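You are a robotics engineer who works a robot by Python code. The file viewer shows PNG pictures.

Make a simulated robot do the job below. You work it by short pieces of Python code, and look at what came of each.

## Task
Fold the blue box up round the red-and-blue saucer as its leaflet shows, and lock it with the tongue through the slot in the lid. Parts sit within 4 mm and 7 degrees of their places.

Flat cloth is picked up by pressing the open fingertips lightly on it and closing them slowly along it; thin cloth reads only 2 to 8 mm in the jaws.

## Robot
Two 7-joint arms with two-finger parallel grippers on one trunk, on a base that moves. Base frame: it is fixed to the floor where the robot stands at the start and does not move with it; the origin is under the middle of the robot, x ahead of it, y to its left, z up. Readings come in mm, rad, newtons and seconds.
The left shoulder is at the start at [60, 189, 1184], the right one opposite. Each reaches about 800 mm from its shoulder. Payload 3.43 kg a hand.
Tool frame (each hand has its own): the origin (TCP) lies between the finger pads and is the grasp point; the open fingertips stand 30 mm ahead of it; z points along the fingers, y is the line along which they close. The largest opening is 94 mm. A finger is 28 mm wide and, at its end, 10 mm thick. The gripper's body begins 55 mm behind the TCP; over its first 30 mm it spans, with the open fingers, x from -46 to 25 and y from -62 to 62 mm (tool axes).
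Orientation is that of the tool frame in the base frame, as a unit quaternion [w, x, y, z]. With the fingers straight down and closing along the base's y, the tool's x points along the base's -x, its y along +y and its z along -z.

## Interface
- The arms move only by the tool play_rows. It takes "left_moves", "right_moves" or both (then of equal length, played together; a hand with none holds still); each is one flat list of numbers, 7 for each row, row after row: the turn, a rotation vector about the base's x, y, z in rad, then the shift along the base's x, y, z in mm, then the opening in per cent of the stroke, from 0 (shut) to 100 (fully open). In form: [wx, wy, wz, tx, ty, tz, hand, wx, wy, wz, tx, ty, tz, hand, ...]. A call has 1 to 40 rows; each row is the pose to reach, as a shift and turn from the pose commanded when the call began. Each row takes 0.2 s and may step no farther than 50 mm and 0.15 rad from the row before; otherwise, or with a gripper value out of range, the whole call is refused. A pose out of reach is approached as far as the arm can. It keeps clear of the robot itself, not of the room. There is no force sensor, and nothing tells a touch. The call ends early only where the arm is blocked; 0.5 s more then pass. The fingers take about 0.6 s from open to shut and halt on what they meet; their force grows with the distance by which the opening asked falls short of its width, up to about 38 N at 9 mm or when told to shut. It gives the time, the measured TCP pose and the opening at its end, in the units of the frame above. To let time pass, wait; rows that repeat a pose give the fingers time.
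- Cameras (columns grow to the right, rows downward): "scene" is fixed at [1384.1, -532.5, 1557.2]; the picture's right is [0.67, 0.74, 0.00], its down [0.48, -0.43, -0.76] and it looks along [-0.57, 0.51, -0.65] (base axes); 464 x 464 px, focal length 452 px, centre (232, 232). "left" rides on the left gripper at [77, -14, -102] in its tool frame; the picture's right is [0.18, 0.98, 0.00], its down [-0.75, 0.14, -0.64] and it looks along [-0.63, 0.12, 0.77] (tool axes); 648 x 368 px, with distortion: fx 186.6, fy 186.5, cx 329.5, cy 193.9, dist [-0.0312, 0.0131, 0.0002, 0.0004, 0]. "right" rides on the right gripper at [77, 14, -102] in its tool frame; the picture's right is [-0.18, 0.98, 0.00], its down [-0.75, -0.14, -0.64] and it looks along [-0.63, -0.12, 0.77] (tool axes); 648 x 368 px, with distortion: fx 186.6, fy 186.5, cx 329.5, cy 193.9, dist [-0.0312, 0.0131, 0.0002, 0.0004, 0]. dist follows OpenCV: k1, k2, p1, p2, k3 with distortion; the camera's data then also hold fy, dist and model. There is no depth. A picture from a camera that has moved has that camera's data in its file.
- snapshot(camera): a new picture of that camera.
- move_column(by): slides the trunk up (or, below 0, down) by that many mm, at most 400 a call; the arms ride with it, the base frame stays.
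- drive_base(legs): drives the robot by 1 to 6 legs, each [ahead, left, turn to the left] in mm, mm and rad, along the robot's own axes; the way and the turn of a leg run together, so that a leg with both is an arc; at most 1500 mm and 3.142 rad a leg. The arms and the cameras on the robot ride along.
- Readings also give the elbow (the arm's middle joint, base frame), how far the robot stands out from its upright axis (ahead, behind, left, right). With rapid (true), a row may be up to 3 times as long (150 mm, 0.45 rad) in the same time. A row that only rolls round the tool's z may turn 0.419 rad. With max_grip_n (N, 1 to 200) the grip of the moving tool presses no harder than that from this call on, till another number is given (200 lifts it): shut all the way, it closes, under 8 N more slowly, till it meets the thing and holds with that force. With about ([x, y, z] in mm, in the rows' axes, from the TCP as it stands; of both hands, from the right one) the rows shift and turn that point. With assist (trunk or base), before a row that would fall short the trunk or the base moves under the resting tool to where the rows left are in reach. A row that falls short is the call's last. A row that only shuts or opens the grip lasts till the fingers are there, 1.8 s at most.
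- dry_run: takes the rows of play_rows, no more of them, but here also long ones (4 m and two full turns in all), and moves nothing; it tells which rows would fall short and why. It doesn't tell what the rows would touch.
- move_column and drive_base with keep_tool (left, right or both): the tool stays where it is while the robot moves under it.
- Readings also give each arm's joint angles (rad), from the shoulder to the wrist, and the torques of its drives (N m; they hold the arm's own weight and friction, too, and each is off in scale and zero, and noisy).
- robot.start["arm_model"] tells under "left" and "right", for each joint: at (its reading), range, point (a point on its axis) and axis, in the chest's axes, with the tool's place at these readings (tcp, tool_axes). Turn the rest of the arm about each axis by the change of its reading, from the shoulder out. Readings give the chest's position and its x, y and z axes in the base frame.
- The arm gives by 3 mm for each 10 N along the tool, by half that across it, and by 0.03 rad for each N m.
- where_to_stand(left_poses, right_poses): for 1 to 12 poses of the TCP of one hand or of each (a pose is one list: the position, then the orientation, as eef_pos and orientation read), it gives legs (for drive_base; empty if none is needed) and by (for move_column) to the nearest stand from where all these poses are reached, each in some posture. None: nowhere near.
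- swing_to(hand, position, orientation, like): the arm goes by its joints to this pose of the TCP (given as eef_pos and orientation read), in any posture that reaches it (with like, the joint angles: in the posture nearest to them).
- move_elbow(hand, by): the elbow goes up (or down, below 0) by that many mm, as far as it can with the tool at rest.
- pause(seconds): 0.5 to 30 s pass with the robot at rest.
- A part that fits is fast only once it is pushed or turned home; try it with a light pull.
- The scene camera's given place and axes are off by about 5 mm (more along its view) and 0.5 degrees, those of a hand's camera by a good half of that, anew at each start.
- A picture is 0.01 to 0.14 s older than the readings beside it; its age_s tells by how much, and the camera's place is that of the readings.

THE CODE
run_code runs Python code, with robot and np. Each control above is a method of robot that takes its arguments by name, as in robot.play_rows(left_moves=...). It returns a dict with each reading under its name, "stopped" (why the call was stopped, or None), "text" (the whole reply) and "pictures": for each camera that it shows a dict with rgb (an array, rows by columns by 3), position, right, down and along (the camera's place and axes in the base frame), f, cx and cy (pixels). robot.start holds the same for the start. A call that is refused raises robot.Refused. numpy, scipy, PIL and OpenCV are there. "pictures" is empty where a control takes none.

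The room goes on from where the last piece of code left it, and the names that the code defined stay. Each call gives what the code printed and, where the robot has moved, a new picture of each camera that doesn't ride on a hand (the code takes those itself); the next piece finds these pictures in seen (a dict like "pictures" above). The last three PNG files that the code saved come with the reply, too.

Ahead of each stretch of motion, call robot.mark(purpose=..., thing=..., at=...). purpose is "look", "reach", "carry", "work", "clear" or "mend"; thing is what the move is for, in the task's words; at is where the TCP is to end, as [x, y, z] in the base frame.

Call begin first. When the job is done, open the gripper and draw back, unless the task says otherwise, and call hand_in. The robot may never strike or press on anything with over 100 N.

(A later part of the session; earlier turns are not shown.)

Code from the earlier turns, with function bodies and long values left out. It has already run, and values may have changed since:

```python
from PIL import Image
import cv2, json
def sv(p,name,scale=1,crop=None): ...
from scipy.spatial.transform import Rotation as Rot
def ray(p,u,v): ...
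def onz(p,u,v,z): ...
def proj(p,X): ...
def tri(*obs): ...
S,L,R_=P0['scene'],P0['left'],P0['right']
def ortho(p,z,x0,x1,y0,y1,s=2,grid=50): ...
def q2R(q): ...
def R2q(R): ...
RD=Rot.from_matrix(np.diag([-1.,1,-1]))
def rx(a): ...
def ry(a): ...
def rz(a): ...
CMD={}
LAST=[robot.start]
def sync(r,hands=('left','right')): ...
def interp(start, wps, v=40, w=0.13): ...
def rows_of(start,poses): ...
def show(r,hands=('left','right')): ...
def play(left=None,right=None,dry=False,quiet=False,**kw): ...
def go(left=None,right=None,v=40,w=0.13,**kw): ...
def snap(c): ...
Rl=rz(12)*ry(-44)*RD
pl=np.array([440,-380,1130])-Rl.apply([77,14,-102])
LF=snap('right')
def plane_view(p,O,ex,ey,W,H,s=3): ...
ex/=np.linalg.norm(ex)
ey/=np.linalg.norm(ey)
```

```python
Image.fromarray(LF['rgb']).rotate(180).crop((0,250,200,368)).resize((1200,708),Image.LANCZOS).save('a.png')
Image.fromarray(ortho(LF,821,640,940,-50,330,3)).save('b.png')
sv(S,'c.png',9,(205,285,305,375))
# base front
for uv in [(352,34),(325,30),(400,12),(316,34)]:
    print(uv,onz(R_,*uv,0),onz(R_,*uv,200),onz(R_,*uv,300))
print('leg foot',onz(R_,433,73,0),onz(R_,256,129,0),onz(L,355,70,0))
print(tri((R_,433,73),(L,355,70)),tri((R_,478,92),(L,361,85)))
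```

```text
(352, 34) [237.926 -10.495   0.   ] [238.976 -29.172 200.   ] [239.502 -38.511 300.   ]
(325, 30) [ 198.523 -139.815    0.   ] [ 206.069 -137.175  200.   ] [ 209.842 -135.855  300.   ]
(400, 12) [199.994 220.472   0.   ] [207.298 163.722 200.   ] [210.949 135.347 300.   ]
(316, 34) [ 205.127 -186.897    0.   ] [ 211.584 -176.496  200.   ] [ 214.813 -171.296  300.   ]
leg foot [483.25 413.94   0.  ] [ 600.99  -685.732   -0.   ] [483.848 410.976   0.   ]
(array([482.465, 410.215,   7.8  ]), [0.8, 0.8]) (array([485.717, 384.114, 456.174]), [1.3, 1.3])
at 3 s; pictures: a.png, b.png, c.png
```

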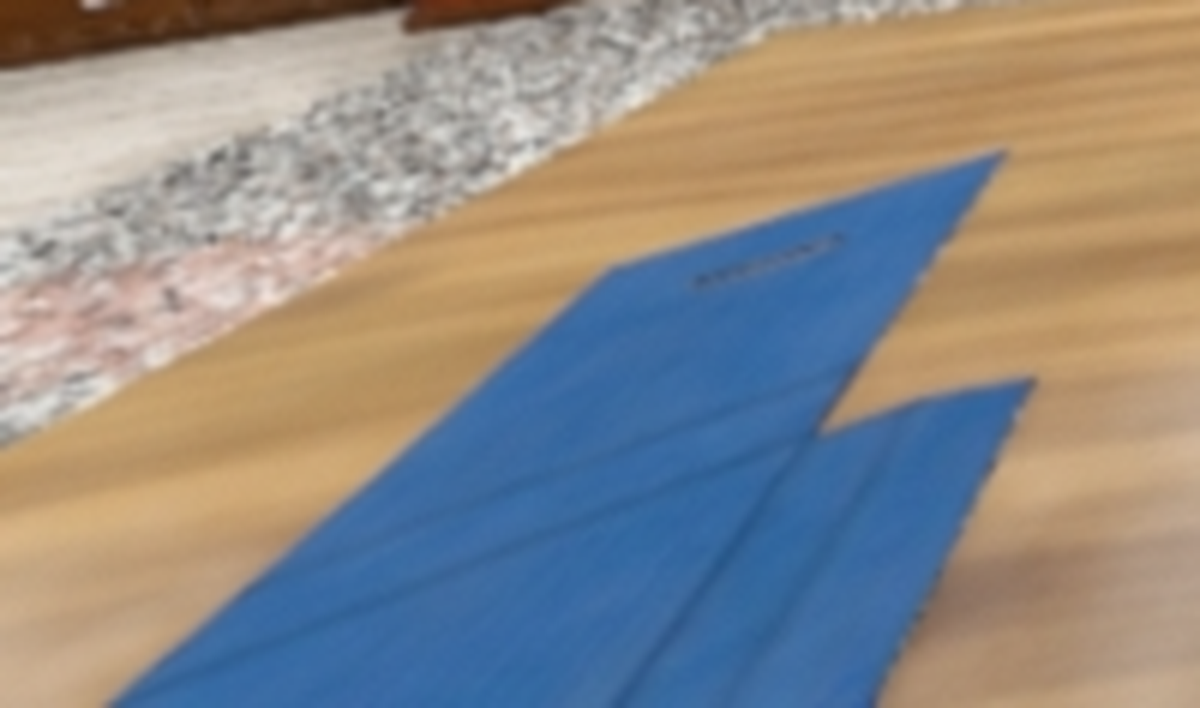

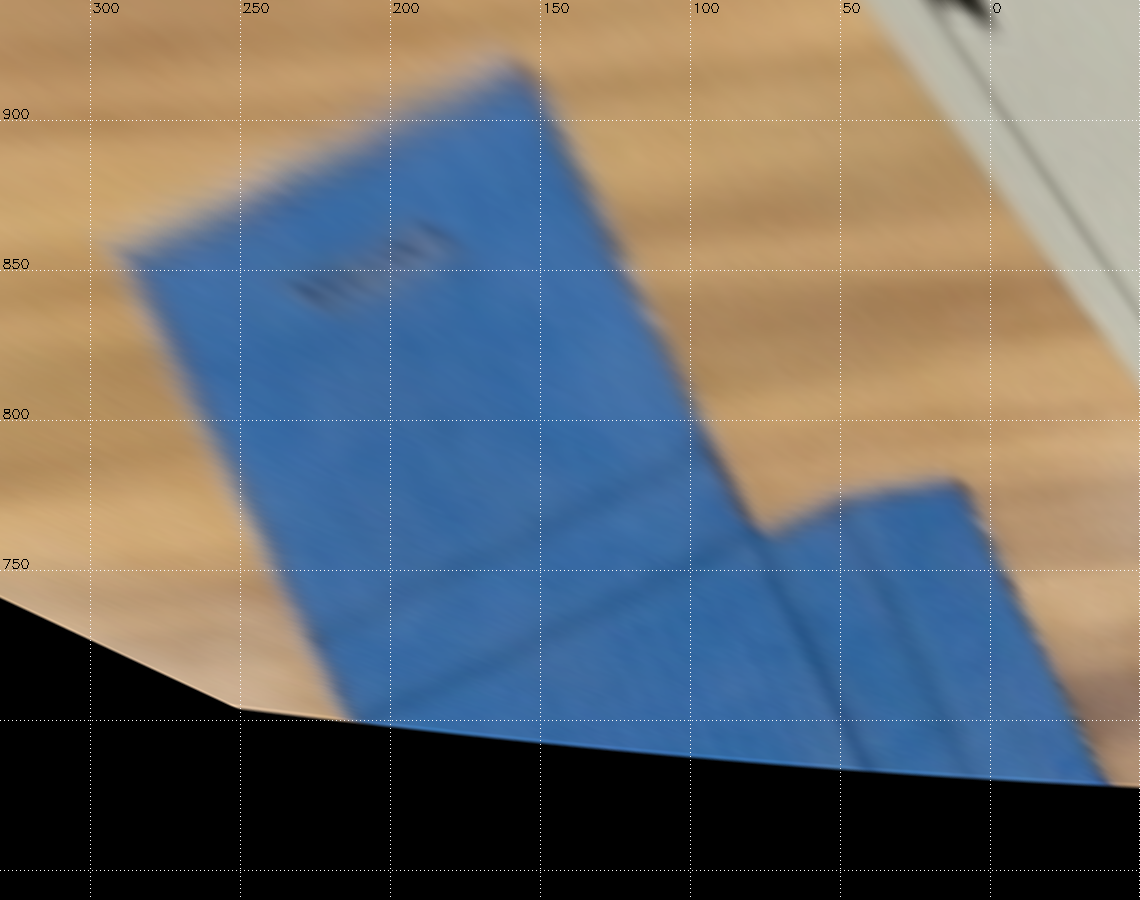

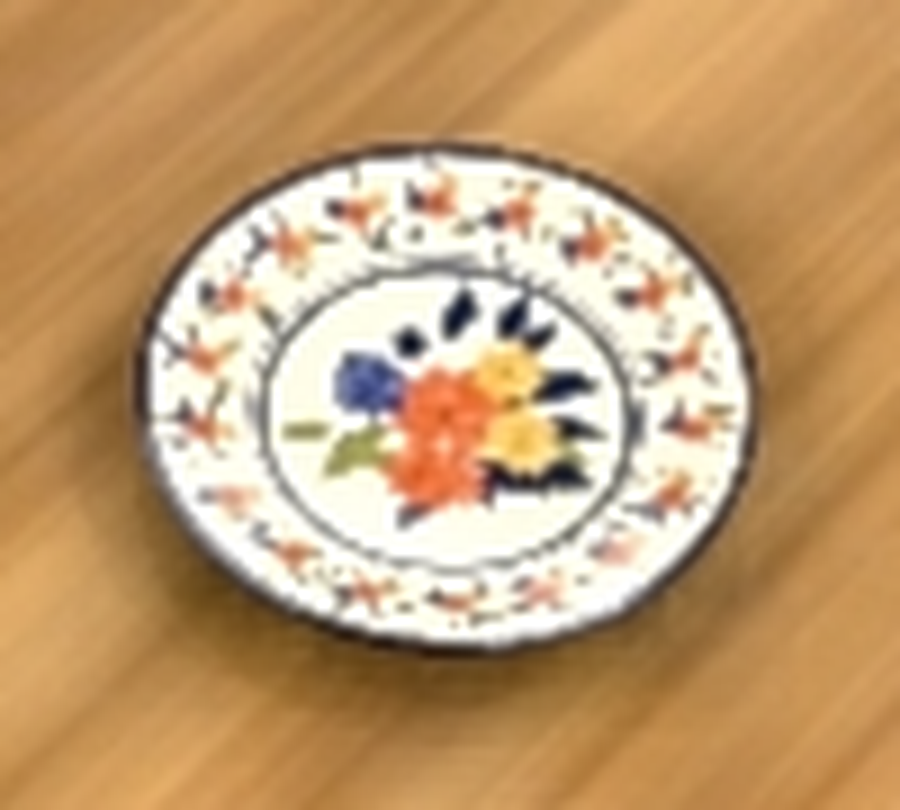

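```python
from scipy.optimize import least_squares
AM=robot.start['arm_model']
def fk(h,q,chest):
    m=AM[h];R=np.eye(3);t=np.zeros(3);pts=[]
    for i in range(7):
        a=np.array(m['axis'][i]);a=a/np.linalg.norm(a);p=np.array(m['point'][i])
        pts.append(R@p+t)
        Ri=Rot.from_rotvec(a*(q[i]-m['at'][i])).as_matrix()
        t=R@(p-Ri@p)+t;R=R@Ri
    tcp=R@np.array(m['tcp'])+t;Rt=R@np.array(m['tool_axes']).T
    c,hd=np.array(chest[:3]),rz(chest[3]).as_matrix()
    return hd@tcp+c,Rot.from_matrix(hd@Rt),np.array(pts)@hd.T+c
def ik(h,p,R,chest,q0):
    rg=np.array(AM[h]['range']);lo,hi=rg[:,0]+.02,rg[:,1]-.02
    q0=np.clip(q0,lo+1e-3,hi-1e-3)
    def f(q):
        t,Rq,_=fk(h,q,chest)
        return np.r_[t-p,(Rq*R.inv()).as_rotvec()*200,(q-q0)*.5]
    s=least_squares(f,q0,bounds=(lo,hi));return s.x,np.linalg.norm(s.fun[:6])
def ikpath(h,poses,chest,q0):
    q=np.array(q0);out=[]
    for p,R,g in poses:
        q,e=ik(h,p,R,chest,q);out.append((q,e))
    return out
def Rside(heading,pitch,cam_left=True):
    # fingers point along heading, pitch below horizontal, closing in the vertical plane
    return rz(heading)*ry(-(90-pitch))*rz(-90 if cam_left else 90)*RD
qL=np.array(robot.start['left_joint angles'])
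for chest in [(230,-20,1084,0),(230,0,1084,0),(220,0,1064,0),(220,0,1104,0)]:
    print(chest)
    st=(CMD['left'][0]+np.array([chest[0],chest[1],chest[2]-1184]),RD,94)
    c=np.array([1000,-128,848.]);hh=-35;d=rz(hh).apply([1,0,0])
    c2=np.array([663,117,850.]);h2=-64;d2=rz(h2).apply([1,0,0])
    W=[(c-d*130+[0,0,50],Rside(hh,36),30),(c-d*72,None,30),(c-d*72+[0,0,60],None,0),(c2-d2*72+[0,0,40],Rside(h2,36),0),(c2-d2*72,None,0)]
    q=qL
    for wp in W:
        ps=interp(st,[wp]);o=ikpath('left',ps,chest,q);q=o[-1][0];st=ps[-1]
        print('  ',q.round(2),round(max(e for _,e in o),1),fk('left',q,chest)[2][3].round(0))
# finger shape: view on the pad plane
def toolview(p,hand_pose,y,s=8):
    P,R=hand_pose
    return plane_view(p,P+R.apply([-30,y,40]),R.apply([1,0,0]),R.apply([0,0,-1]),60,90,s)
hp=(np.array([569.1,-366.3,1110.1]),q2R(LAST[0]['right_orientation']))
im=np.hstack([toolview(LF,hp,-47),toolview(LF,hp,47)])
for k in range(0,im.shape[0],80): im[k,::4]=255
for k in range(0,im.shape[1],80): im[::4,k]=255
Image.fromarray(im).save('a.png')
sv(LF,'b.png',5,(215,125,455,235))
sv(S,'c.png',8,(0,20,110,130))
```

```text
(230, -20, 1084, 0)
   [-0.26  0.78  0.62  0.98 -1.08 -0.32 -0.72] 0.0 [ 553.   97. 1190.]
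   [-0.3   1.26  0.2   0.82 -1.36 -0.26 -0.4 ] 0.0 [ 587.   76. 1118.]
   [-0.3   1.15  0.1   0.99 -1.53 -0.25 -0.23] 0.0 [ 581.   78. 1168.]
   [ 0.54  0.34  0.83  1.71 -1.83 -0.99 -1.26] 0.0 [ 471.  278. 1263.]
   [ 0.54  0.46  0.88  1.62 -1.79 -0.97 -1.35] 0.0 [ 488.  288. 1230.]
(230, 0, 1084, 0)
   [-0.3   0.78  0.68  0.88 -1.14 -0.27 -0.63] 0.0 [ 549.  107. 1181.]
   [-0.34  1.29  0.17  0.78 -1.45 -0.22 -0.29] 0.0 [ 585.   85. 1110.]
   [-0.34  1.19  0.06  0.96 -1.62 -0.22 -0.12] 0.0 [ 580.   87. 1161.]
   [ 0.48  0.23  0.99  1.64 -1.8  -0.98 -1.23] 0.0 [ 463.  280. 1261.]
   [ 0.48  0.35  1.05  1.54 -1.75 -0.96 -1.32] 0.0 [ 480.  289. 1228.]
(220, 0, 1064, 0)
   [-0.3   0.87  0.38  1.09 -1.13 -0.28 -0.64] 0.0 [ 549.  105. 1183.]
   [-0.33  1.37 -0.04  0.87 -1.63 -0.23 -0.1 ] 0.0 [ 579.   86. 1101.]
   [-0.33  1.27 -0.12  1.   -1.88 -0.24  0.15] 0.0 [ 572.   88. 1146.]
   [ 0.47  0.23  0.9   1.69 -1.81 -0.99 -1.18] 0.0 [ 452.  277. 1256.]
   [ 0.47  0.34  0.95  1.6  -1.76 -0.97 -1.27] 0.0 [ 470.  286. 1225.]
(220, 0, 1104, 0)
   [-0.3   0.87  0.65  0.81 -1.17 -0.27 -0.6 ] 0.0 [ 548.  106. 1180.]
   [-0.33  1.45  0.04  0.72 -1.61 -0.23 -0.12] 0.0 [ 580.   85. 1102.]
   [-0.33  1.3  -0.    0.88 -1.72 -0.23 -0.02] 0.0 [ 577.   86. 1156.]
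   [ 0.47  0.25  1.11  1.49 -1.8  -0.98 -1.21] 0.0 [ 458.  280. 1259.]
   [ 0.47  0.37  1.15  1.39 -1.75 -0.97 -1.29] 0.0 [ 473.  287. 1226.]
at 3 s; pictures: a.png, b.png, c.png
```

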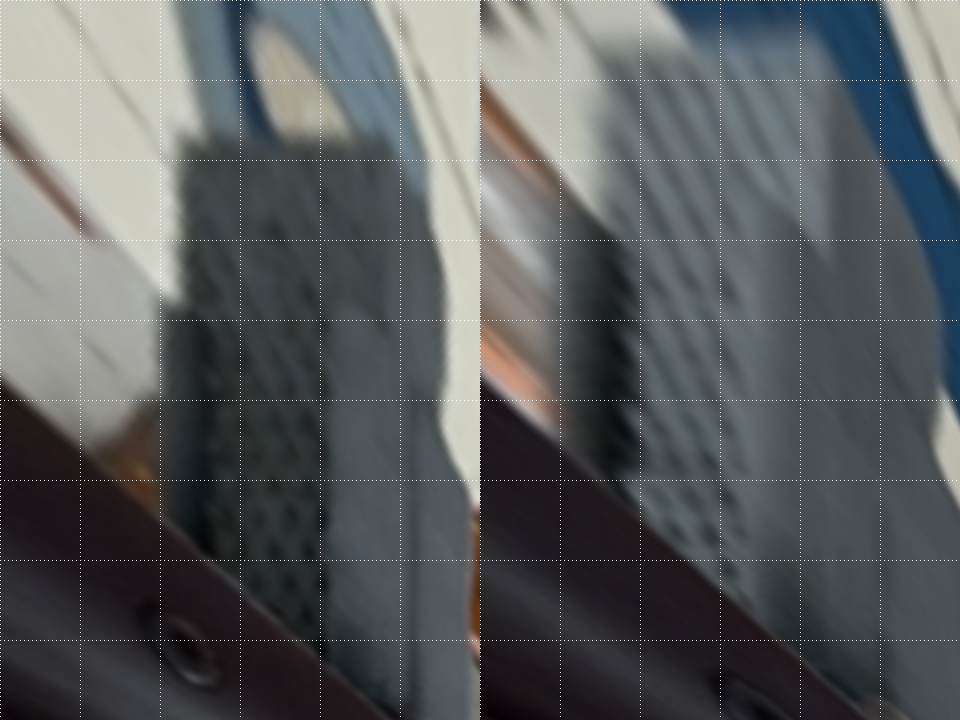

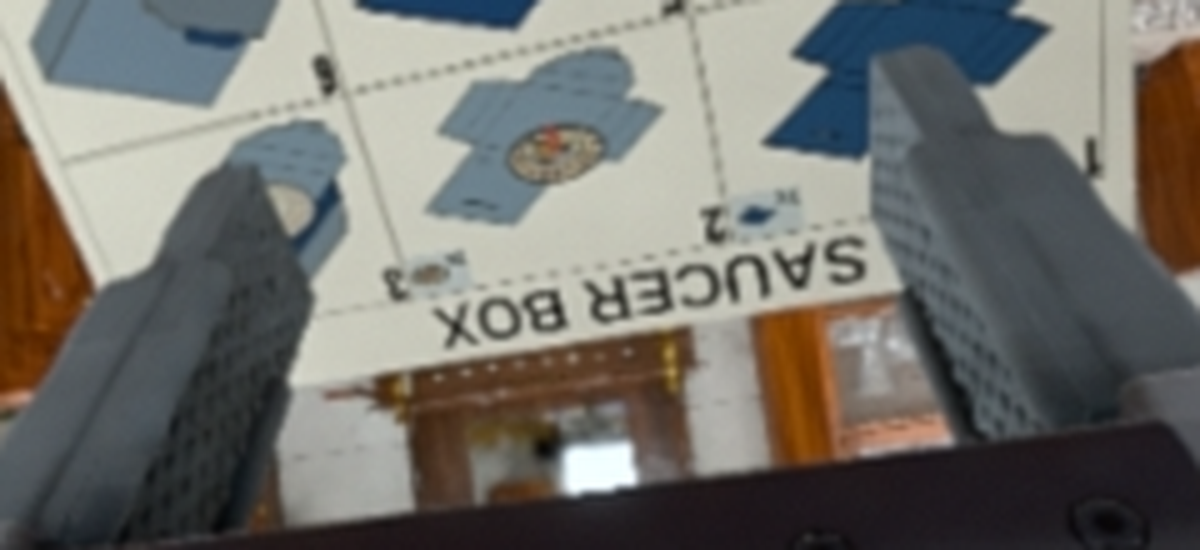

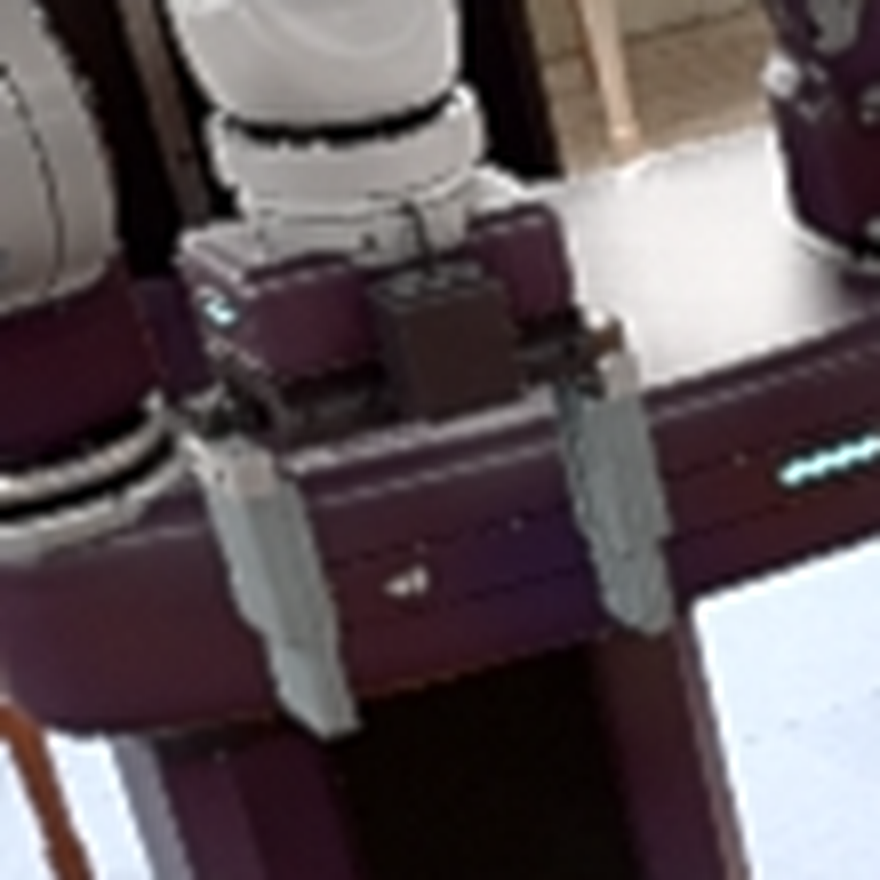

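```python
robot.mark(purpose='clear',thing='leaflet',at=[325,-130,1110])
go(right=[((325,-130,1110),rz(25.7)*RD,94)])
robot.mark(purpose='reach',thing='red-and-blue saucer',at=[690,254,1012])
r=robot.drive_base(legs=[[228,-10,0]]);print(r['text'])
r=robot.move_column(by=-100);print(r['text'])
LAST[0]=r;sync(r)
L1=snap('left');R1=snap('right')
Image.fromarray(L1['rgb']).rotate(180).resize((1296,736),Image.LANCZOS).save('a.png')
Image.fromarray(R1['rgb']).rotate(180).resize((1296,736),Image.LANCZOS).save('b.png')
```

```text
right pos [ 327.4 -132.4 1111.1] err [ 2.4 -2.4  1.1] rot err [-0.1 -0.4 -0. ] w 94.0 q [-0.22 -0.05  0.26  2.18 -0.    0.75 -0.23]
t 5.4 stopped None
time: 7.8
left_eef_pos: [682.8, 255.0, 1111.3]
left_orientation: [-0.001, -0.001, 1.0, 0.0]
left_gripper_width: 94.0
left_joint angles: [0.185, 0.339, 0.236, 1.623, 0.0, 0.946, -0.187]
left_joint torques: [0.64, -14.46, -6.5, -4.7, 0.0, 0.22, 0.04]
left_elbow: [444.0, 210.6, 1450.6]
right_eef_pos: [546.7, -140.9, 1111.1]
right_orientation: [0.001, -0.223, 0.975, 0.0]
right_gripper_width: 94.0
right_joint angles: [-0.213, -0.049, 0.258, 2.175, 0.002, 0.754, -0.237]
right_joint torques: [0.56, -5.22, -6.46, -3.94, 0.1, 0.07, 0.07]
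right_elbow: [340.0, -186.3, 1489.4]
trunk travel left (down, up): [-756.0, 234.0]
robot x, y, heading: [222.3, -13.9, 0.001]
stands out: [508.0, 246.0, 326.0, 266.0]
chest position: [222.8, -9.3, 1184.0]
chest axes: [[1.0, 0.0015, -0.0008], [-0.0015, 1.0, -0.0003], [0.0008, 0.0003, 1.0]]
time: 9.6
left_eef_pos: [683.2, 255.5, 1011.3]
left_orientation: [-0.001, -0.001, 1.0, 0.0]
left_gripper_width: 94.0
left_joint angles: [0.185, 0.342, 0.236, 1.621, 0.0, 0.942, -0.185]
left_joint torques: [0.23, -14.89, -6.36, -4.52, -0.04, 0.26, 0.08]
left_elbow: [447.6, 209.6, 1349.2]
right_eef_pos: [548.9, -141.9, 1012.3]
right_orientation: [0.001, -0.222, 0.975, 0.0]
right_gripper_width: 94.0
right_joint angles: [-0.211, -0.047, 0.265, 2.171, 0.002, 0.749, -0.237]
right_joint torques: [0.38, -5.51, -6.54, -3.66, 0.11, 0.03, 0.09]
right_elbow: [341.1, -184.2, 1393.1]
trunk travel left (down, up): [-656.0, 334.0]
robot x, y, heading: [222.2, -13.8, 0.001]
stands out: [508.0, 246.0, 326.0, 266.0]
chest position: [223.4, -10.1, 1085.7]
chest axes: [[1.0, 0.0015, -0.0009], [-0.0015, 1.0, -0.0003], [0.0009, 0.0003, 1.0]]
at 10 s; pictures: scene, a.png, b.png
```

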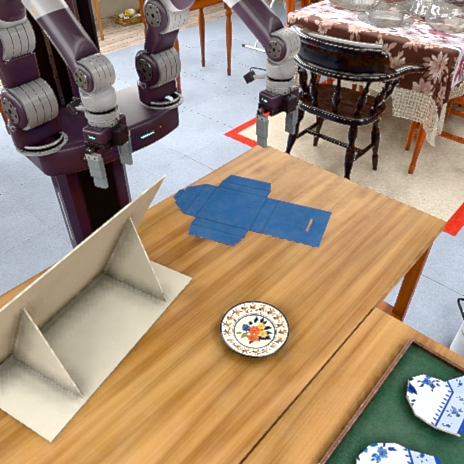

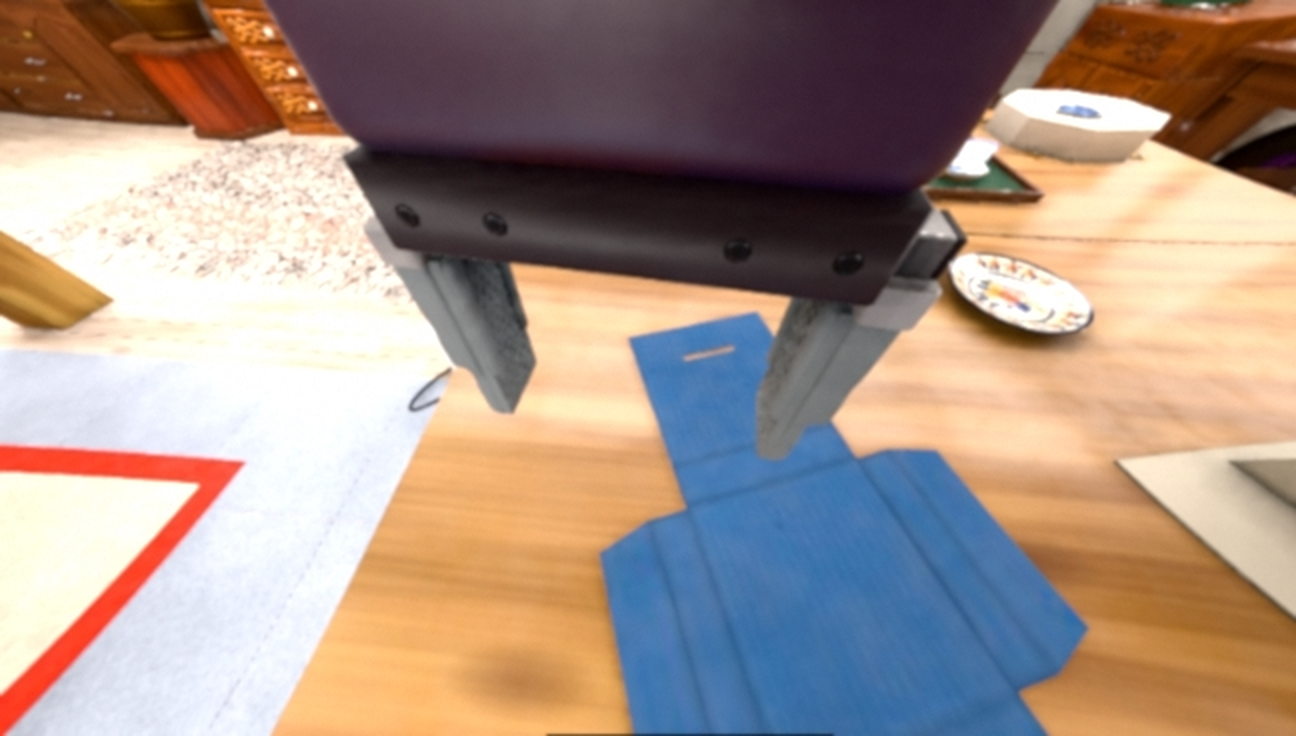

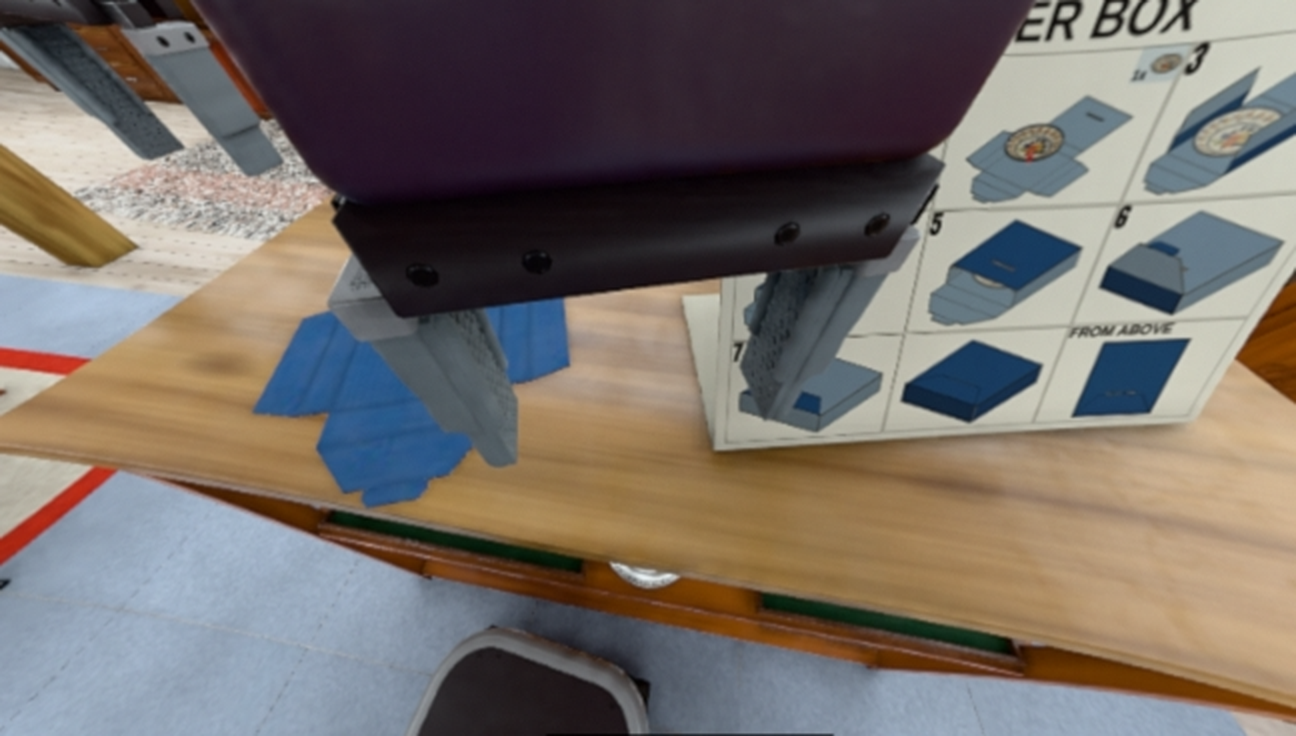

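```python
class Frame:
    def __init__(s,x,y,a,z=821.): s.o=np.array([x,y,z],float); s.a=a; s.R=rz(a)
    def w(s,u,v=None,z=None):
        p=np.array(u if v is None else [u,v,z],float); return s.o+s.R.apply(p)
    def l(s,p): return s.R.inv().apply(np.array(p,float)-s.o)
B=Frame(663,117,25.7)
def bview(p,F,z,u0,u1,v0,v1,s=3,grid=20):
    im=plane_view(p,F.w(u1,v1,z),F.R.apply([0,-1,0]),F.R.apply([-1,0,0]),v1-v0,u1-u0,s)
    H,W=im.shape[:2]
    if grid:
        for u in np.arange(np.ceil(u0/grid)*grid,u1,grid):
            r=min(H-1,int((u1-u)*s)); im[r,::5]=255; cv2.putText(im,str(int(u)),(2,r-2),0,.4,(0,0,0),1)
        for v in np.arange(np.ceil(v0/grid)*grid,v1,grid):
            c=min(W-1,int((v1-v)*s)); im[::5,c]=255; cv2.putText(im,str(int(v)),(c+2,12),0,.4,(0,0,0),1)
    return im
Image.fromarray(bview(L1,B,1.5,-120,270,-160,160,3)).save('a.png')
sv(L1,'b.png',10,(90,190,190,255))
Image.fromarray(R1['rgb']).rotate(180).crop((20,0,170,100)).resize((1200,800),Image.LANCZOS).save('c.png')
```

```text
at 10 s; pictures: a.png, b.png, c.png
```

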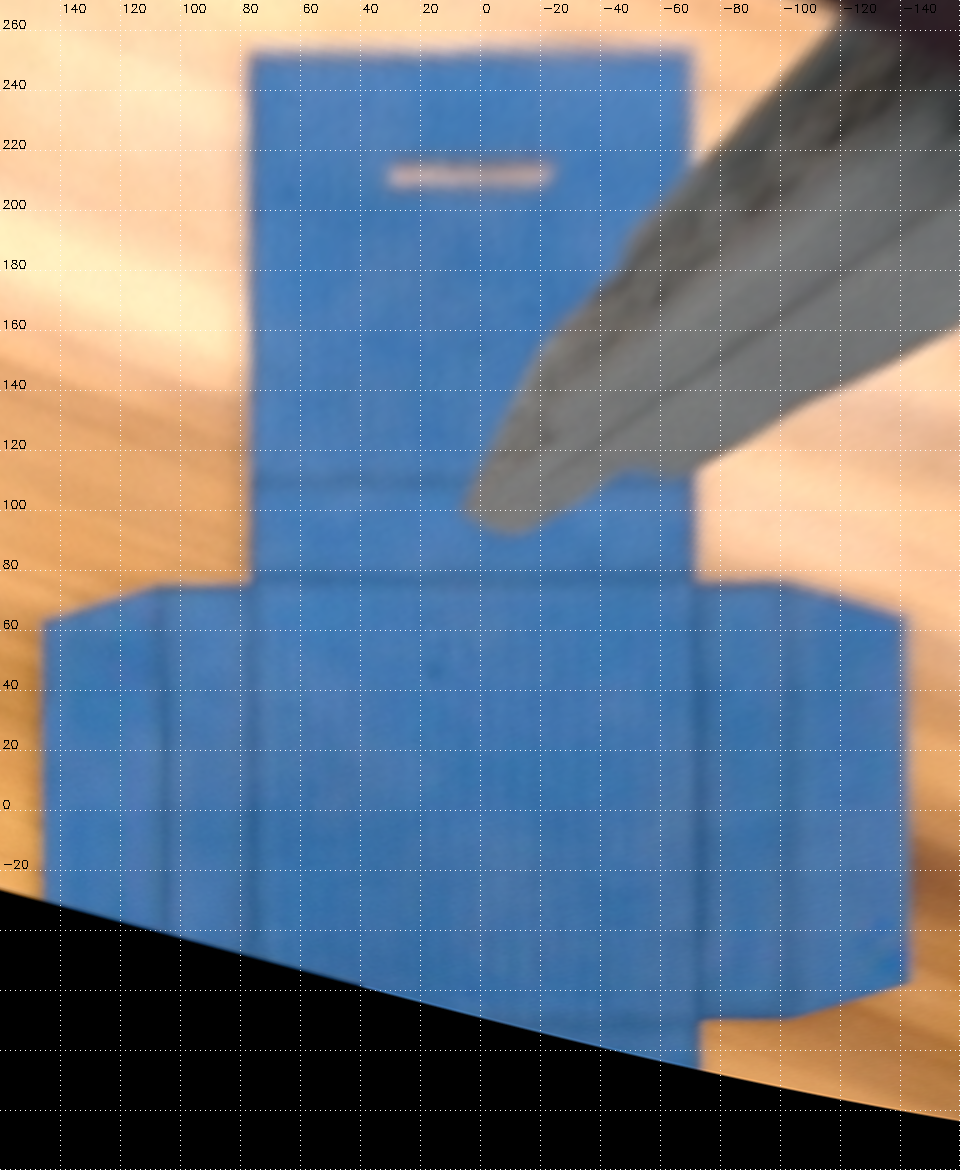

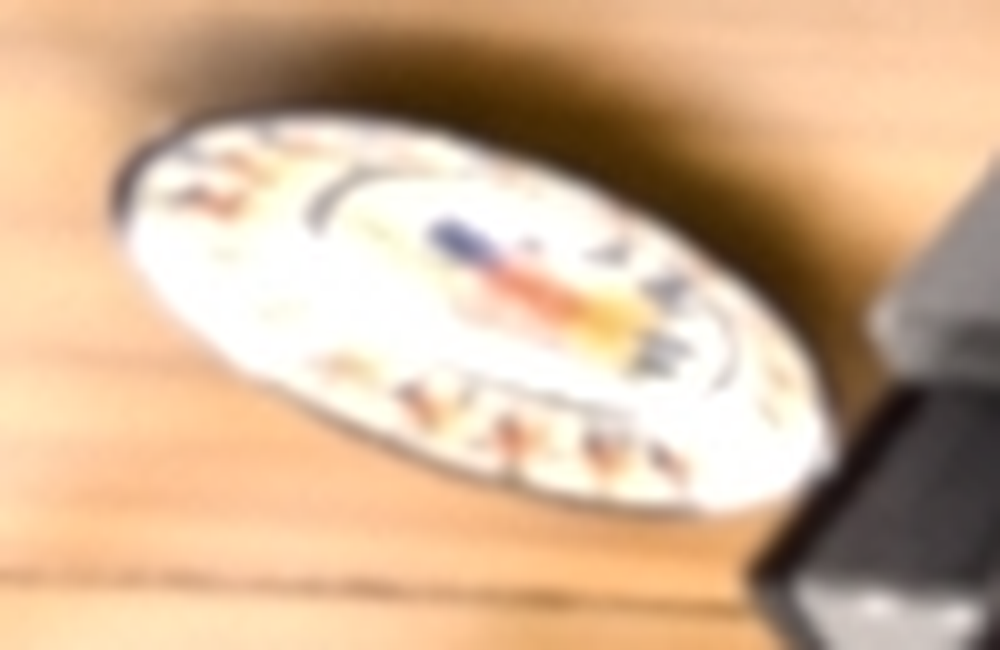

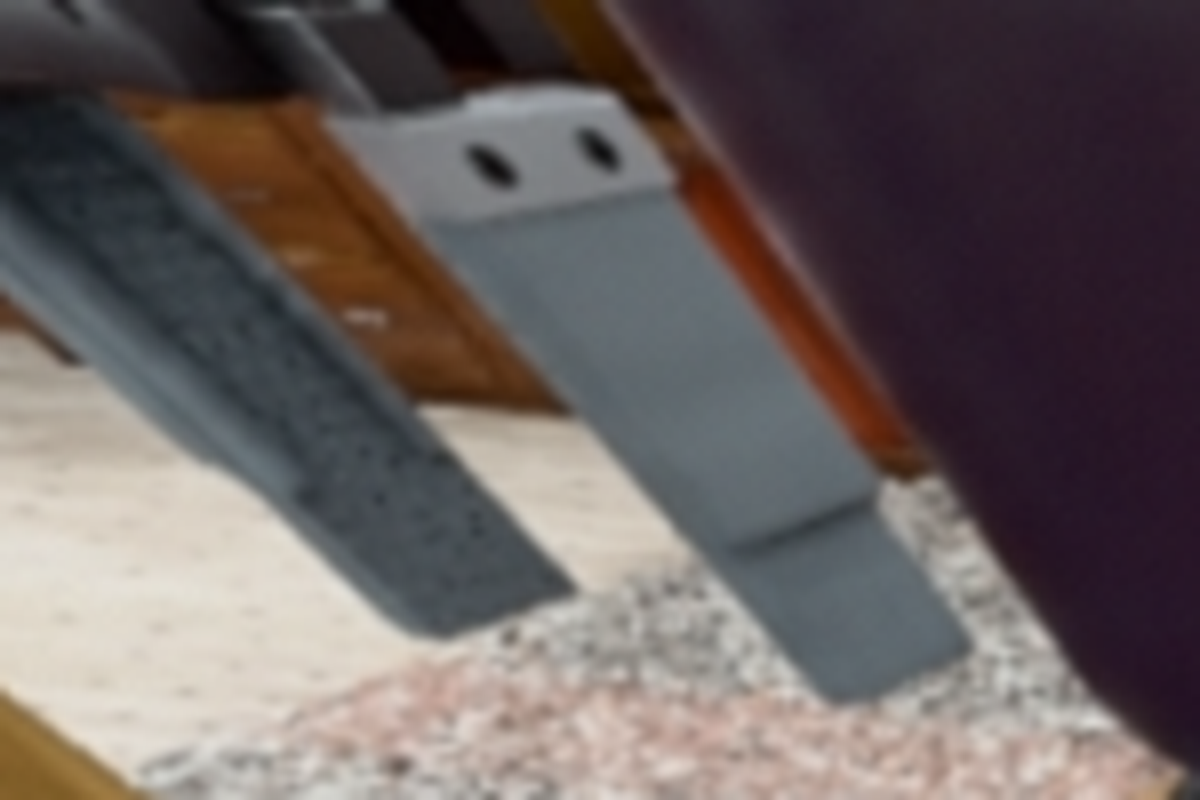

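```python
def zoom(p,box,s,pts=None,tick=5):
    x0,y0,x1,y1=box
    M=np.array([[s,0,-x0*s],[0,s,-y0*s]],float)   # pixel index (x0,y0) -> (0,0)
    im=cv2.warpAffine(p['rgb'],M,(int((x1-x0)*s),int((y1-y0)*s)),flags=cv2.INTER_CUBIC)
    if tick:
        for x in range(int(np.ceil(x0/tick)*tick),x1,tick):
            for y in range(int(np.ceil(y0/tick)*tick),y1,tick):
                cv2.circle(im,(int((x-x0)*s),int((y-y0)*s)),1,(255,255,0),-1)
        for x in range(int(np.ceil(x0/tick/2)*tick*2),x1,tick*2): cv2.putText(im,str(x),(int((x-x0)*s),10),0,.4,(255,0,0),1)
        for y in range(int(np.ceil(y0/tick/2)*tick*2),y1,tick*2): cv2.putText(im,str(y),(0,int((y-y0)*s)),0,.4,(255,0,0),1)
    if pts is not None:
        for u,v in pts: cv2.circle(im,(int((u-x0)*s),int((v-y0)*s)),2,(255,0,0),-1)
    return im
def tips(h,g=94): 
    P,R,_=CMD[h]; return [P+R.apply([x,y,z]) for y in (-g/2,g/2) for x,z in ((-14,30),(14,30),(-14,10),(14,10))]
ul=proj(L1,tips('left'));ur=proj(R1,tips('right'));print(ul,ur)
Image.fromarray(np.hstack([zoom(L1,(240,130,290,190),12,ul),zoom(L1,(370,150,420,210),12,ul)])).save('a.png')
Image.fromarray(np.hstack([zoom(R1,(240,145,290,205),12,ur),zoom(R1,(375,125,425,185),12,ur)])).save('b.png')
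```

```text
[[271.715 168.372]
 [271.38  136.729]
 [265.367 182.693]
 [264.034 149.103]
 [379.013 184.981]
 [391.27  157.596]
 [383.987 199.96 ]
 [398.332 171.384]] [[280.571 185.302]
 [268.456 157.784]
 [275.613 200.311]
 [261.414 171.57 ]
 [388.343 168.883]
 [388.886 137.12 ]
 [394.834 183.247]
 [396.419 149.502]]
at 10 s; pictures: a.png, b.png
```

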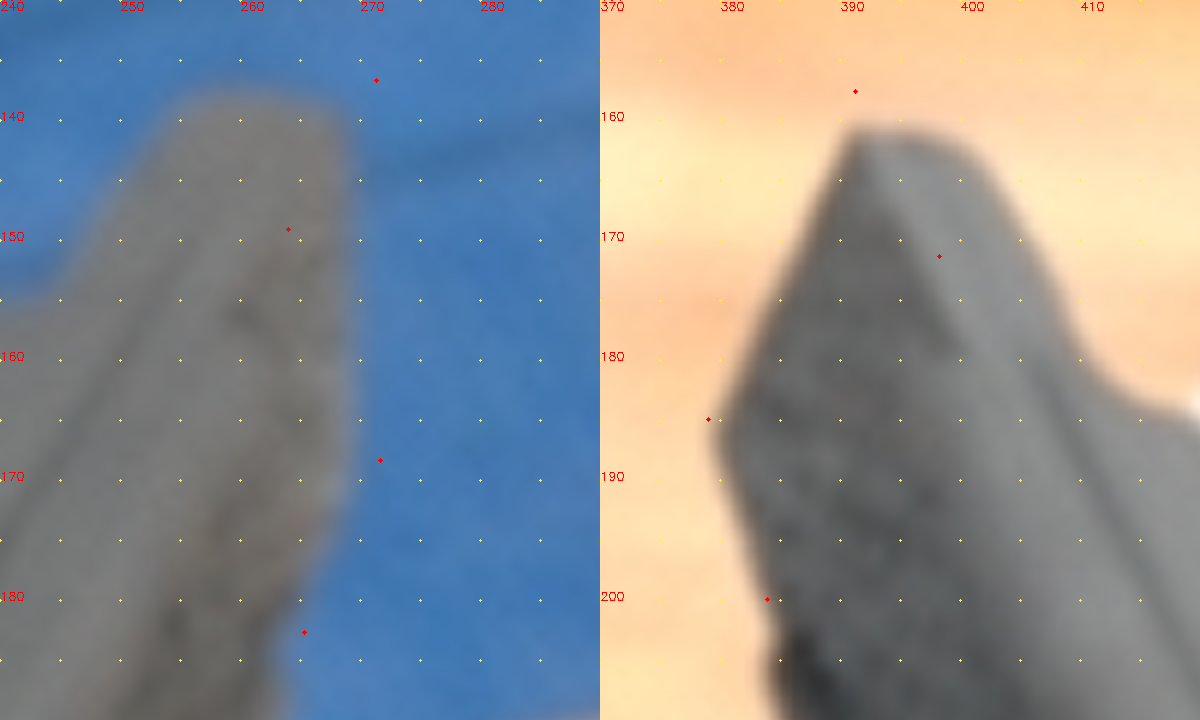

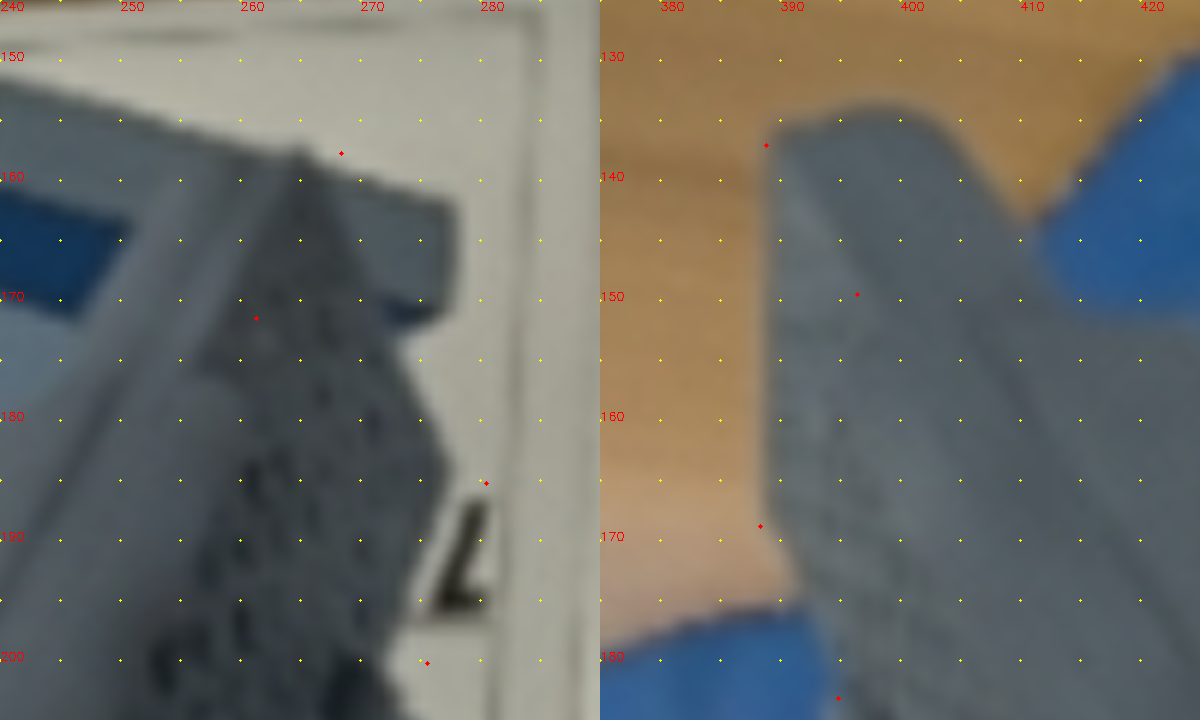

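```python
from scipy.ndimage import map_coordinates, gaussian_filter
def corr(p,c):
    # c: shift (mm) and turn (rad) in the camera's own axes
    A=np.stack([p['right'],p['down'],p['along']],1)
    U,_,Vt=np.linalg.svd(A);A=U@Vt
    A2=A@Rot.from_rotvec(c[3:6]).as_matrix()
    q=dict(p);q['position']=np.array(p['position'])+A@c[:3];q['right'],q['down'],q['along']=A2.T
    return q
names=['x','y','a','z','hu','hv','vs','ub','ul','uf','uff','ut','wf','wt','hs','wside']
prm0=dict(x=664.5,y=120,a=25.5,z=822.5,hu=73,hv=74.5,vs=143.5,ub=0,ul=250,uf=107,uff=148,ut=163,wf=42,wt=24,hs=104,wside=61)
def segs(m):
    out=[]
    for s in (1,-1):
        out+=[((m['wside'],s*m['vs']),(-m['wside'],s*m['vs'])),((80,s*m['hv']),(m['ul'],s*m['hv'])),
              ((-m['hu'],s*m['hv']),(-m['uf'],s*m['hv'])),((-m['uf'],s*m['hv']),(-m['uff'],s*m['wf'])),
              ((-m['uff'],s*m['wf']),(-m['uff'],s*m['wt']))]
        for t in (1,-1):
            out+=[((t*m['hu'],s*m['hv']),(t*m['hu'],s*m['hs'])),((t*m['hu'],s*m['hs']),(t*m['wside'],s*m['vs']))]
    out+=[((m['ul'],m['hv']),(m['ul'],-m['hv'])),((-m['ut'],m['wt']-5),(-m['ut'],5-m['wt']))]
    return out
def blue(p):
    a=p['rgb'].astype(float);return (a[...,2]-a[...,0])
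def edge_pts(p,m,rng=5):
    F=Frame(m['x'],m['y'],m['a'],m['z']);Bl=blue(p);out=[]
    for k,(a,b) in enumerate(segs(m)):
        a=np.array(a);b=np.array(b);Ln=np.linalg.norm(b-a)
        for t in np.arange(4,Ln-3.9,5)/Ln:
            X=F.w(*(a+(b-a)*t),0);X2=F.w(*(a+(b-a)*(t+.01)),0)
            if (X-p['position'])@p['along']<30: continue
            u,u2=proj(p,[X,X2]);d=(u2-u)/np.linalg.norm(u2-u);n=np.array([-d[1],d[0]])
            ts=np.arange(-rng,rng+.01,.25);pp=u+ts[:,None]*n
            if pp.min()<3 or pp[:,0].max()>Bl.shape[1]-2 or pp[:,1].max()>Bl.shape[0]-2: continue
            f=map_coordinates(Bl,[pp[:,1],pp[:,0]],order=1)
            lo,hi=sorted([f[0],f[-1]])
            if hi<60 or lo>-50: continue
            c=np.where(np.diff(np.sign(f-(lo+hi)/2))!=0)[0]
            if len(c)!=1: continue
            c=c[0];tt=ts[c]+.25*((lo+hi)/2-f[c])/(f[c+1]-f[c])
            out.append((k,t,u+tt*n))
    return out
IMS=[('scene',S),('left',L),('right',R_),('right',LF),('left',L1),('right',R1)]
TIP={'left':[(269.3,171),(268.5,138.7),(379,186),(391,160.3)],'right':[(277.5,184),(265,157),(388.3,167.5),(388.6,135.7)]}
TIPIM={'left':(L1,CMD['left']),'right':(R1,CMD['right'])}
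def unpack(x):
    m=dict(zip(names,x[:16]));C={c:x[16+6*i:22+6*i] for i,c in enumerate(['scene','left','right'])}
    return m,C,x[34:37],x[37:39],x[39:].reshape(-1,6)
x=np.r_[[prm0[n] for n in names],np.zeros(18),0,0,0,0,0,np.zeros(6*len(IMS))]
for it in range(3):
    m,C,tp,pxo,E=unpack(x)
    obs=[edge_pts(corr(corr(p,C[c]),E[i]),m,5 if it==0 else 3.5) for i,(c,p) in enumerate(IMS)]
    def res(x):
        m,C,tp,pxo,E=unpack(x);F=Frame(m['x'],m['y'],m['a'],m['z']);sg=np.array(segs(m));r=[]
        for i,((c,p),ob) in enumerate(zip(IMS,obs)):
            q=corr(corr(p,C[c]),E[i]);k=np.array([o[0] for o in ob]);t=np.array([o[1] for o in ob]);uv=np.array([o[2] for o in ob])+.5
            a=sg[k,0];b=sg[k,1];z=np.zeros((len(k),1))
            u=proj(q,F.w(np.hstack([a+(b-a)*t[:,None],z])));u2=proj(q,F.w(np.hstack([a+(b-a)*(t[:,None]+.01),z])))
            d=u2-u;d/=np.linalg.norm(d,axis=1)[:,None]
            r.append(((uv-u)[:,0]*d[:,1]-(uv-u)[:,1]*d[:,0])/.6)
            r.append(E[i]/np.array([.4]*3+[.0012]*3))
        for h in TIP:
            p,(P,R,_)=TIPIM[h]
            X=[P+R.apply([sx*(14+tp[0]),sy*(47+tp[1]),30+tp[2]]) for sy in(-1,1) for sx in(-1,1)]
            r.append((proj(corr(p,C[h]),X)-np.array(TIP[h])-.5).ravel()/.7)
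        r+=[tp/np.array([1,1,.7]),pxo,[m['ub']],C['scene']/np.array([4,4,7,.007,.007,.007]),C['left']/np.array([2,2,3,.004,.004,.004]),C['right']/np.array([2,2,3,.004,.004,.004])]
        return np.concatenate(r)
    s=least_squares(res,x,loss='soft_l1',x_scale='jac');x=s.x
    print([len(o) for o in obs],np.sqrt(np.mean(s.fun**2)))
m,CAL,tp,pxo,E=unpack(x)
print({k:round(v,1) for k,v in m.items()});print(CAL,tp)
cov=np.linalg.pinv(s.jac.T@s.jac);print(np.sqrt(np.diag(cov))[:4])
def cal(p,c):
    q=corr(p,CAL[c]);q['cx']=p['cx']-.5;q['cy']=p['cy']-.5;return q
def snap(c): return cal(robot.snapshot(camera=c)['pictures'][c],c)
B=Frame(m['x'],m['y'],m['a'],m['z']-1.5)
Image.fromarray(np.hstack([bview(cal(L,'left'),B,1.5,-180,-40,-90,90,4,10),bview(cal(R1,'right'),B,1.5,-180,-40,-90,90,4,10)])).save('a.png')
Image.fromarray(bview(cal(L1,'left'),B,1.5,-100,270,-160,160,3,10)).save('b.png')
```

```text
[209, 131, 64, 101, 152, 53] 0.30406713629389476
[220, 140, 79, 111, 153, 66] 0.27098220829313846
[218, 140, 80, 112, 153, 66] 0.2574215346679872
{'x': np.float64(665.2), 'y': np.float64(120.0), 'a': np.float64(26.1), 'z': np.float64(819.8), 'hu': np.float64(73.4), 'hv': np.float64(74.8), 'vs': np.float64(145.2), 'ub': np.float64(-0.0), 'ul': np.float64(253.6), 'uf': np.float64(109.8), 'uff': np.float64(151.2), 'ut': np.float64(156.2), 'wf': np.float64(43.0), 'wt': np.float64(36655.3), 'hs': np.float64(105.5), 'wside': np.float64(61.5)}
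{'scene': array([ 1.216,  1.494, -1.898, -0.   ,  0.   ,  0.004]), 'left': array([ 0.219, -2.577, -0.614, -0.006,  0.003, -0.001]), 'right': array([ 1.137,  0.526,  0.666, -0.   , -0.001,  0.001])} [-0.176  1.032 -0.287]
[0.898 0.548 0.1   1.236]
at 10 s; pictures: a.png, b.png
```

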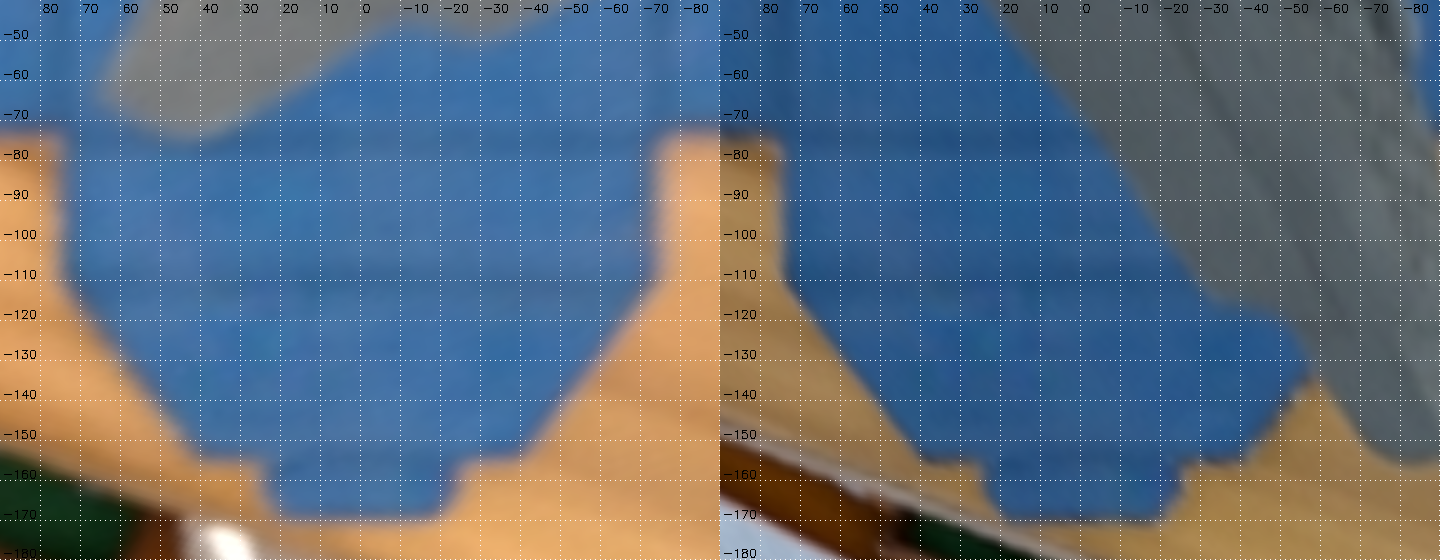

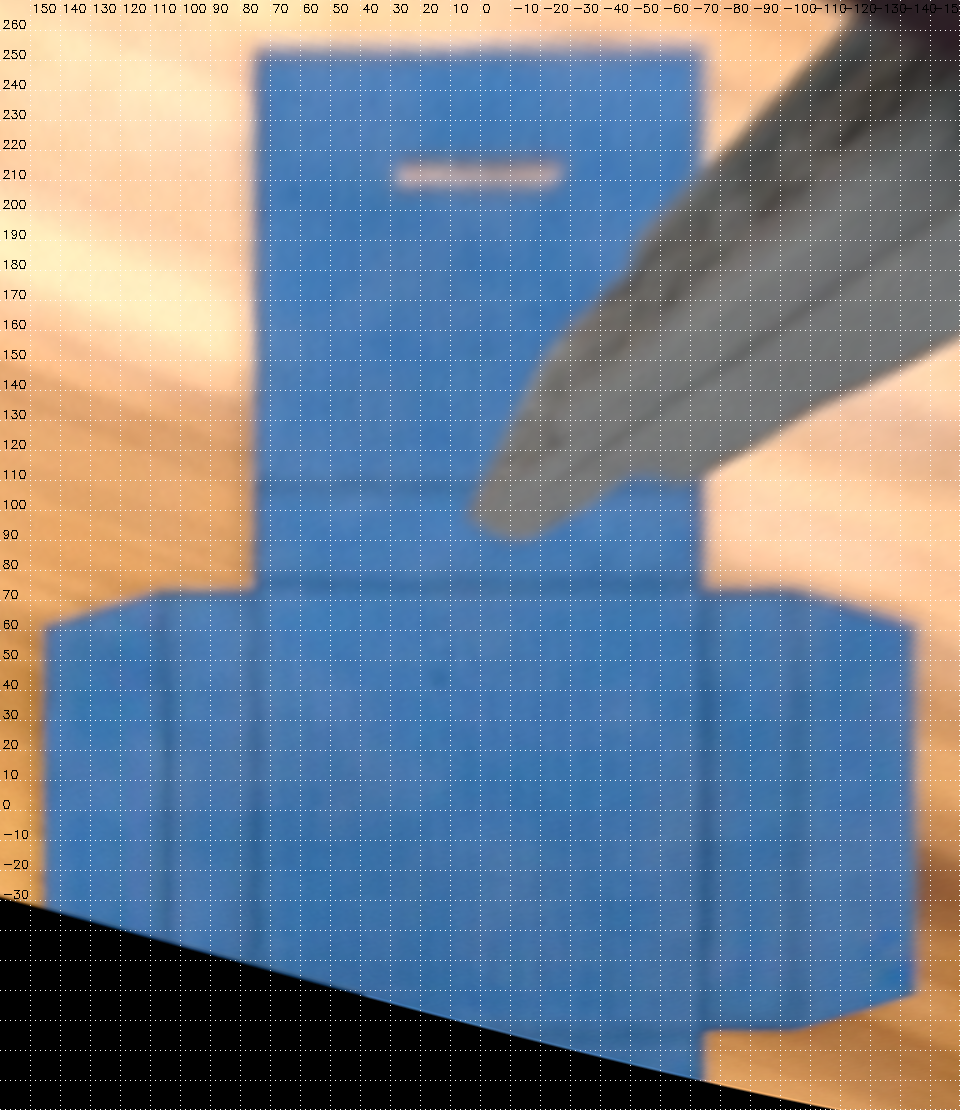

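```python
x[names.index('uff')]=155.5;x[names.index('ut')]=170;x[names.index('wf')]=40;x[names.index('wt')]=24
_res=res
def res2(x): return np.r_[_res(x),x[names.index('wt')]-24]
for it in range(2):
    m,C,tp,pxo,E=unpack(x)
    obs=[edge_pts(corr(corr(p,C[c]),E[i]),m,3.5) for i,(c,p) in enumerate(IMS)]
    s=least_squares(res2,x,loss='soft_l1',x_scale='jac');x=s.x
m,CAL,tp,pxo,E=unpack(x)
print({k:round(float(v),1) for k,v in m.items()});print(CAL,tp)
B=Frame(m['x'],m['y'],m['a'],m['z']-1.)
Sc,L1c=cal(S,'scene'),cal(L1,'left')
sp=np.array([(135,395),(170,290),(270,190),(440,143),(620,195),(720,290),(760,410),(720,540),(600,625),(460,657),(300,610),(180,510)])/9+[205,285]-.5
lp=np.array([(110,205),(160,135),(320,103),(480,132),(640,205),(770,315),(835,450),(700,518),(540,495),(380,445),(220,365),(140,285)])/10+[90,190]-.5
def rc(z):
    r=[]
    for p,pts in((Sc,sp),(L1c,lp)):
        for u,v in pts:
            X=onz(p,u,v,z[2]);o,d=ray(p,u,v);n=(X-z[:3]);n/=np.linalg.norm(n)
            r.append((np.hypot(*(X-z[:3])[:2])-z[3])*np.sqrt(1-(n@d)**2))
    return r
s2=least_squares(rc,[1000,-128,840,67]);print(s2.x,s2.fun.round(1))
print('blue flower',tri((Sc,205+368/9-.5,285+380/9-.5),(L1c,90+46.2-.5,190+24-.5)))
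print('red',tri((Sc,205+445/9-.5,285+412/9-.5),(L1c,90+53.5-.5,190+29-.5)))
```

```text
{'x': 665.2, 'y': 120.0, 'a': 26.1, 'z': 819.8, 'hu': 73.4, 'hv': 74.8, 'vs': 145.2, 'ub': -0.0, 'ul': 253.6, 'uf': 109.8, 'uff': 154.9, 'ut': 169.9, 'wf': 40.2, 'wt': 24.0, 'hs': 105.5, 'wside': 61.5}
{'scene': array([ 1.135,  1.492, -2.001, -0.   ,  0.   ,  0.004]), 'left': array([ 0.2  , -2.559, -0.738, -0.006,  0.003, -0.001]), 'right': array([ 1.158,  0.554,  0.602, -0.   , -0.001,  0.001])} [-0.165  1.066 -0.274]
[1002.449 -126.215  835.956   68.783] [ 0.3 -1.6 -0.9  0.4 -1.1 -1.9 -1.2  0.1 -0.6  0.6 -1.5 -1.3 -0.5 -0.9
  2.5  3.1  1.6 -1.2  1.   2.5  0.3  0.6  2.2  0.9]
blue flower (array([ 983.814, -132.899,  825.542]), [0.1, 0.1])
red (array([1000.942, -125.711,  824.341]), [0.1, 0.1])
at 10 s; pictures: none, as the robot has not moved
```

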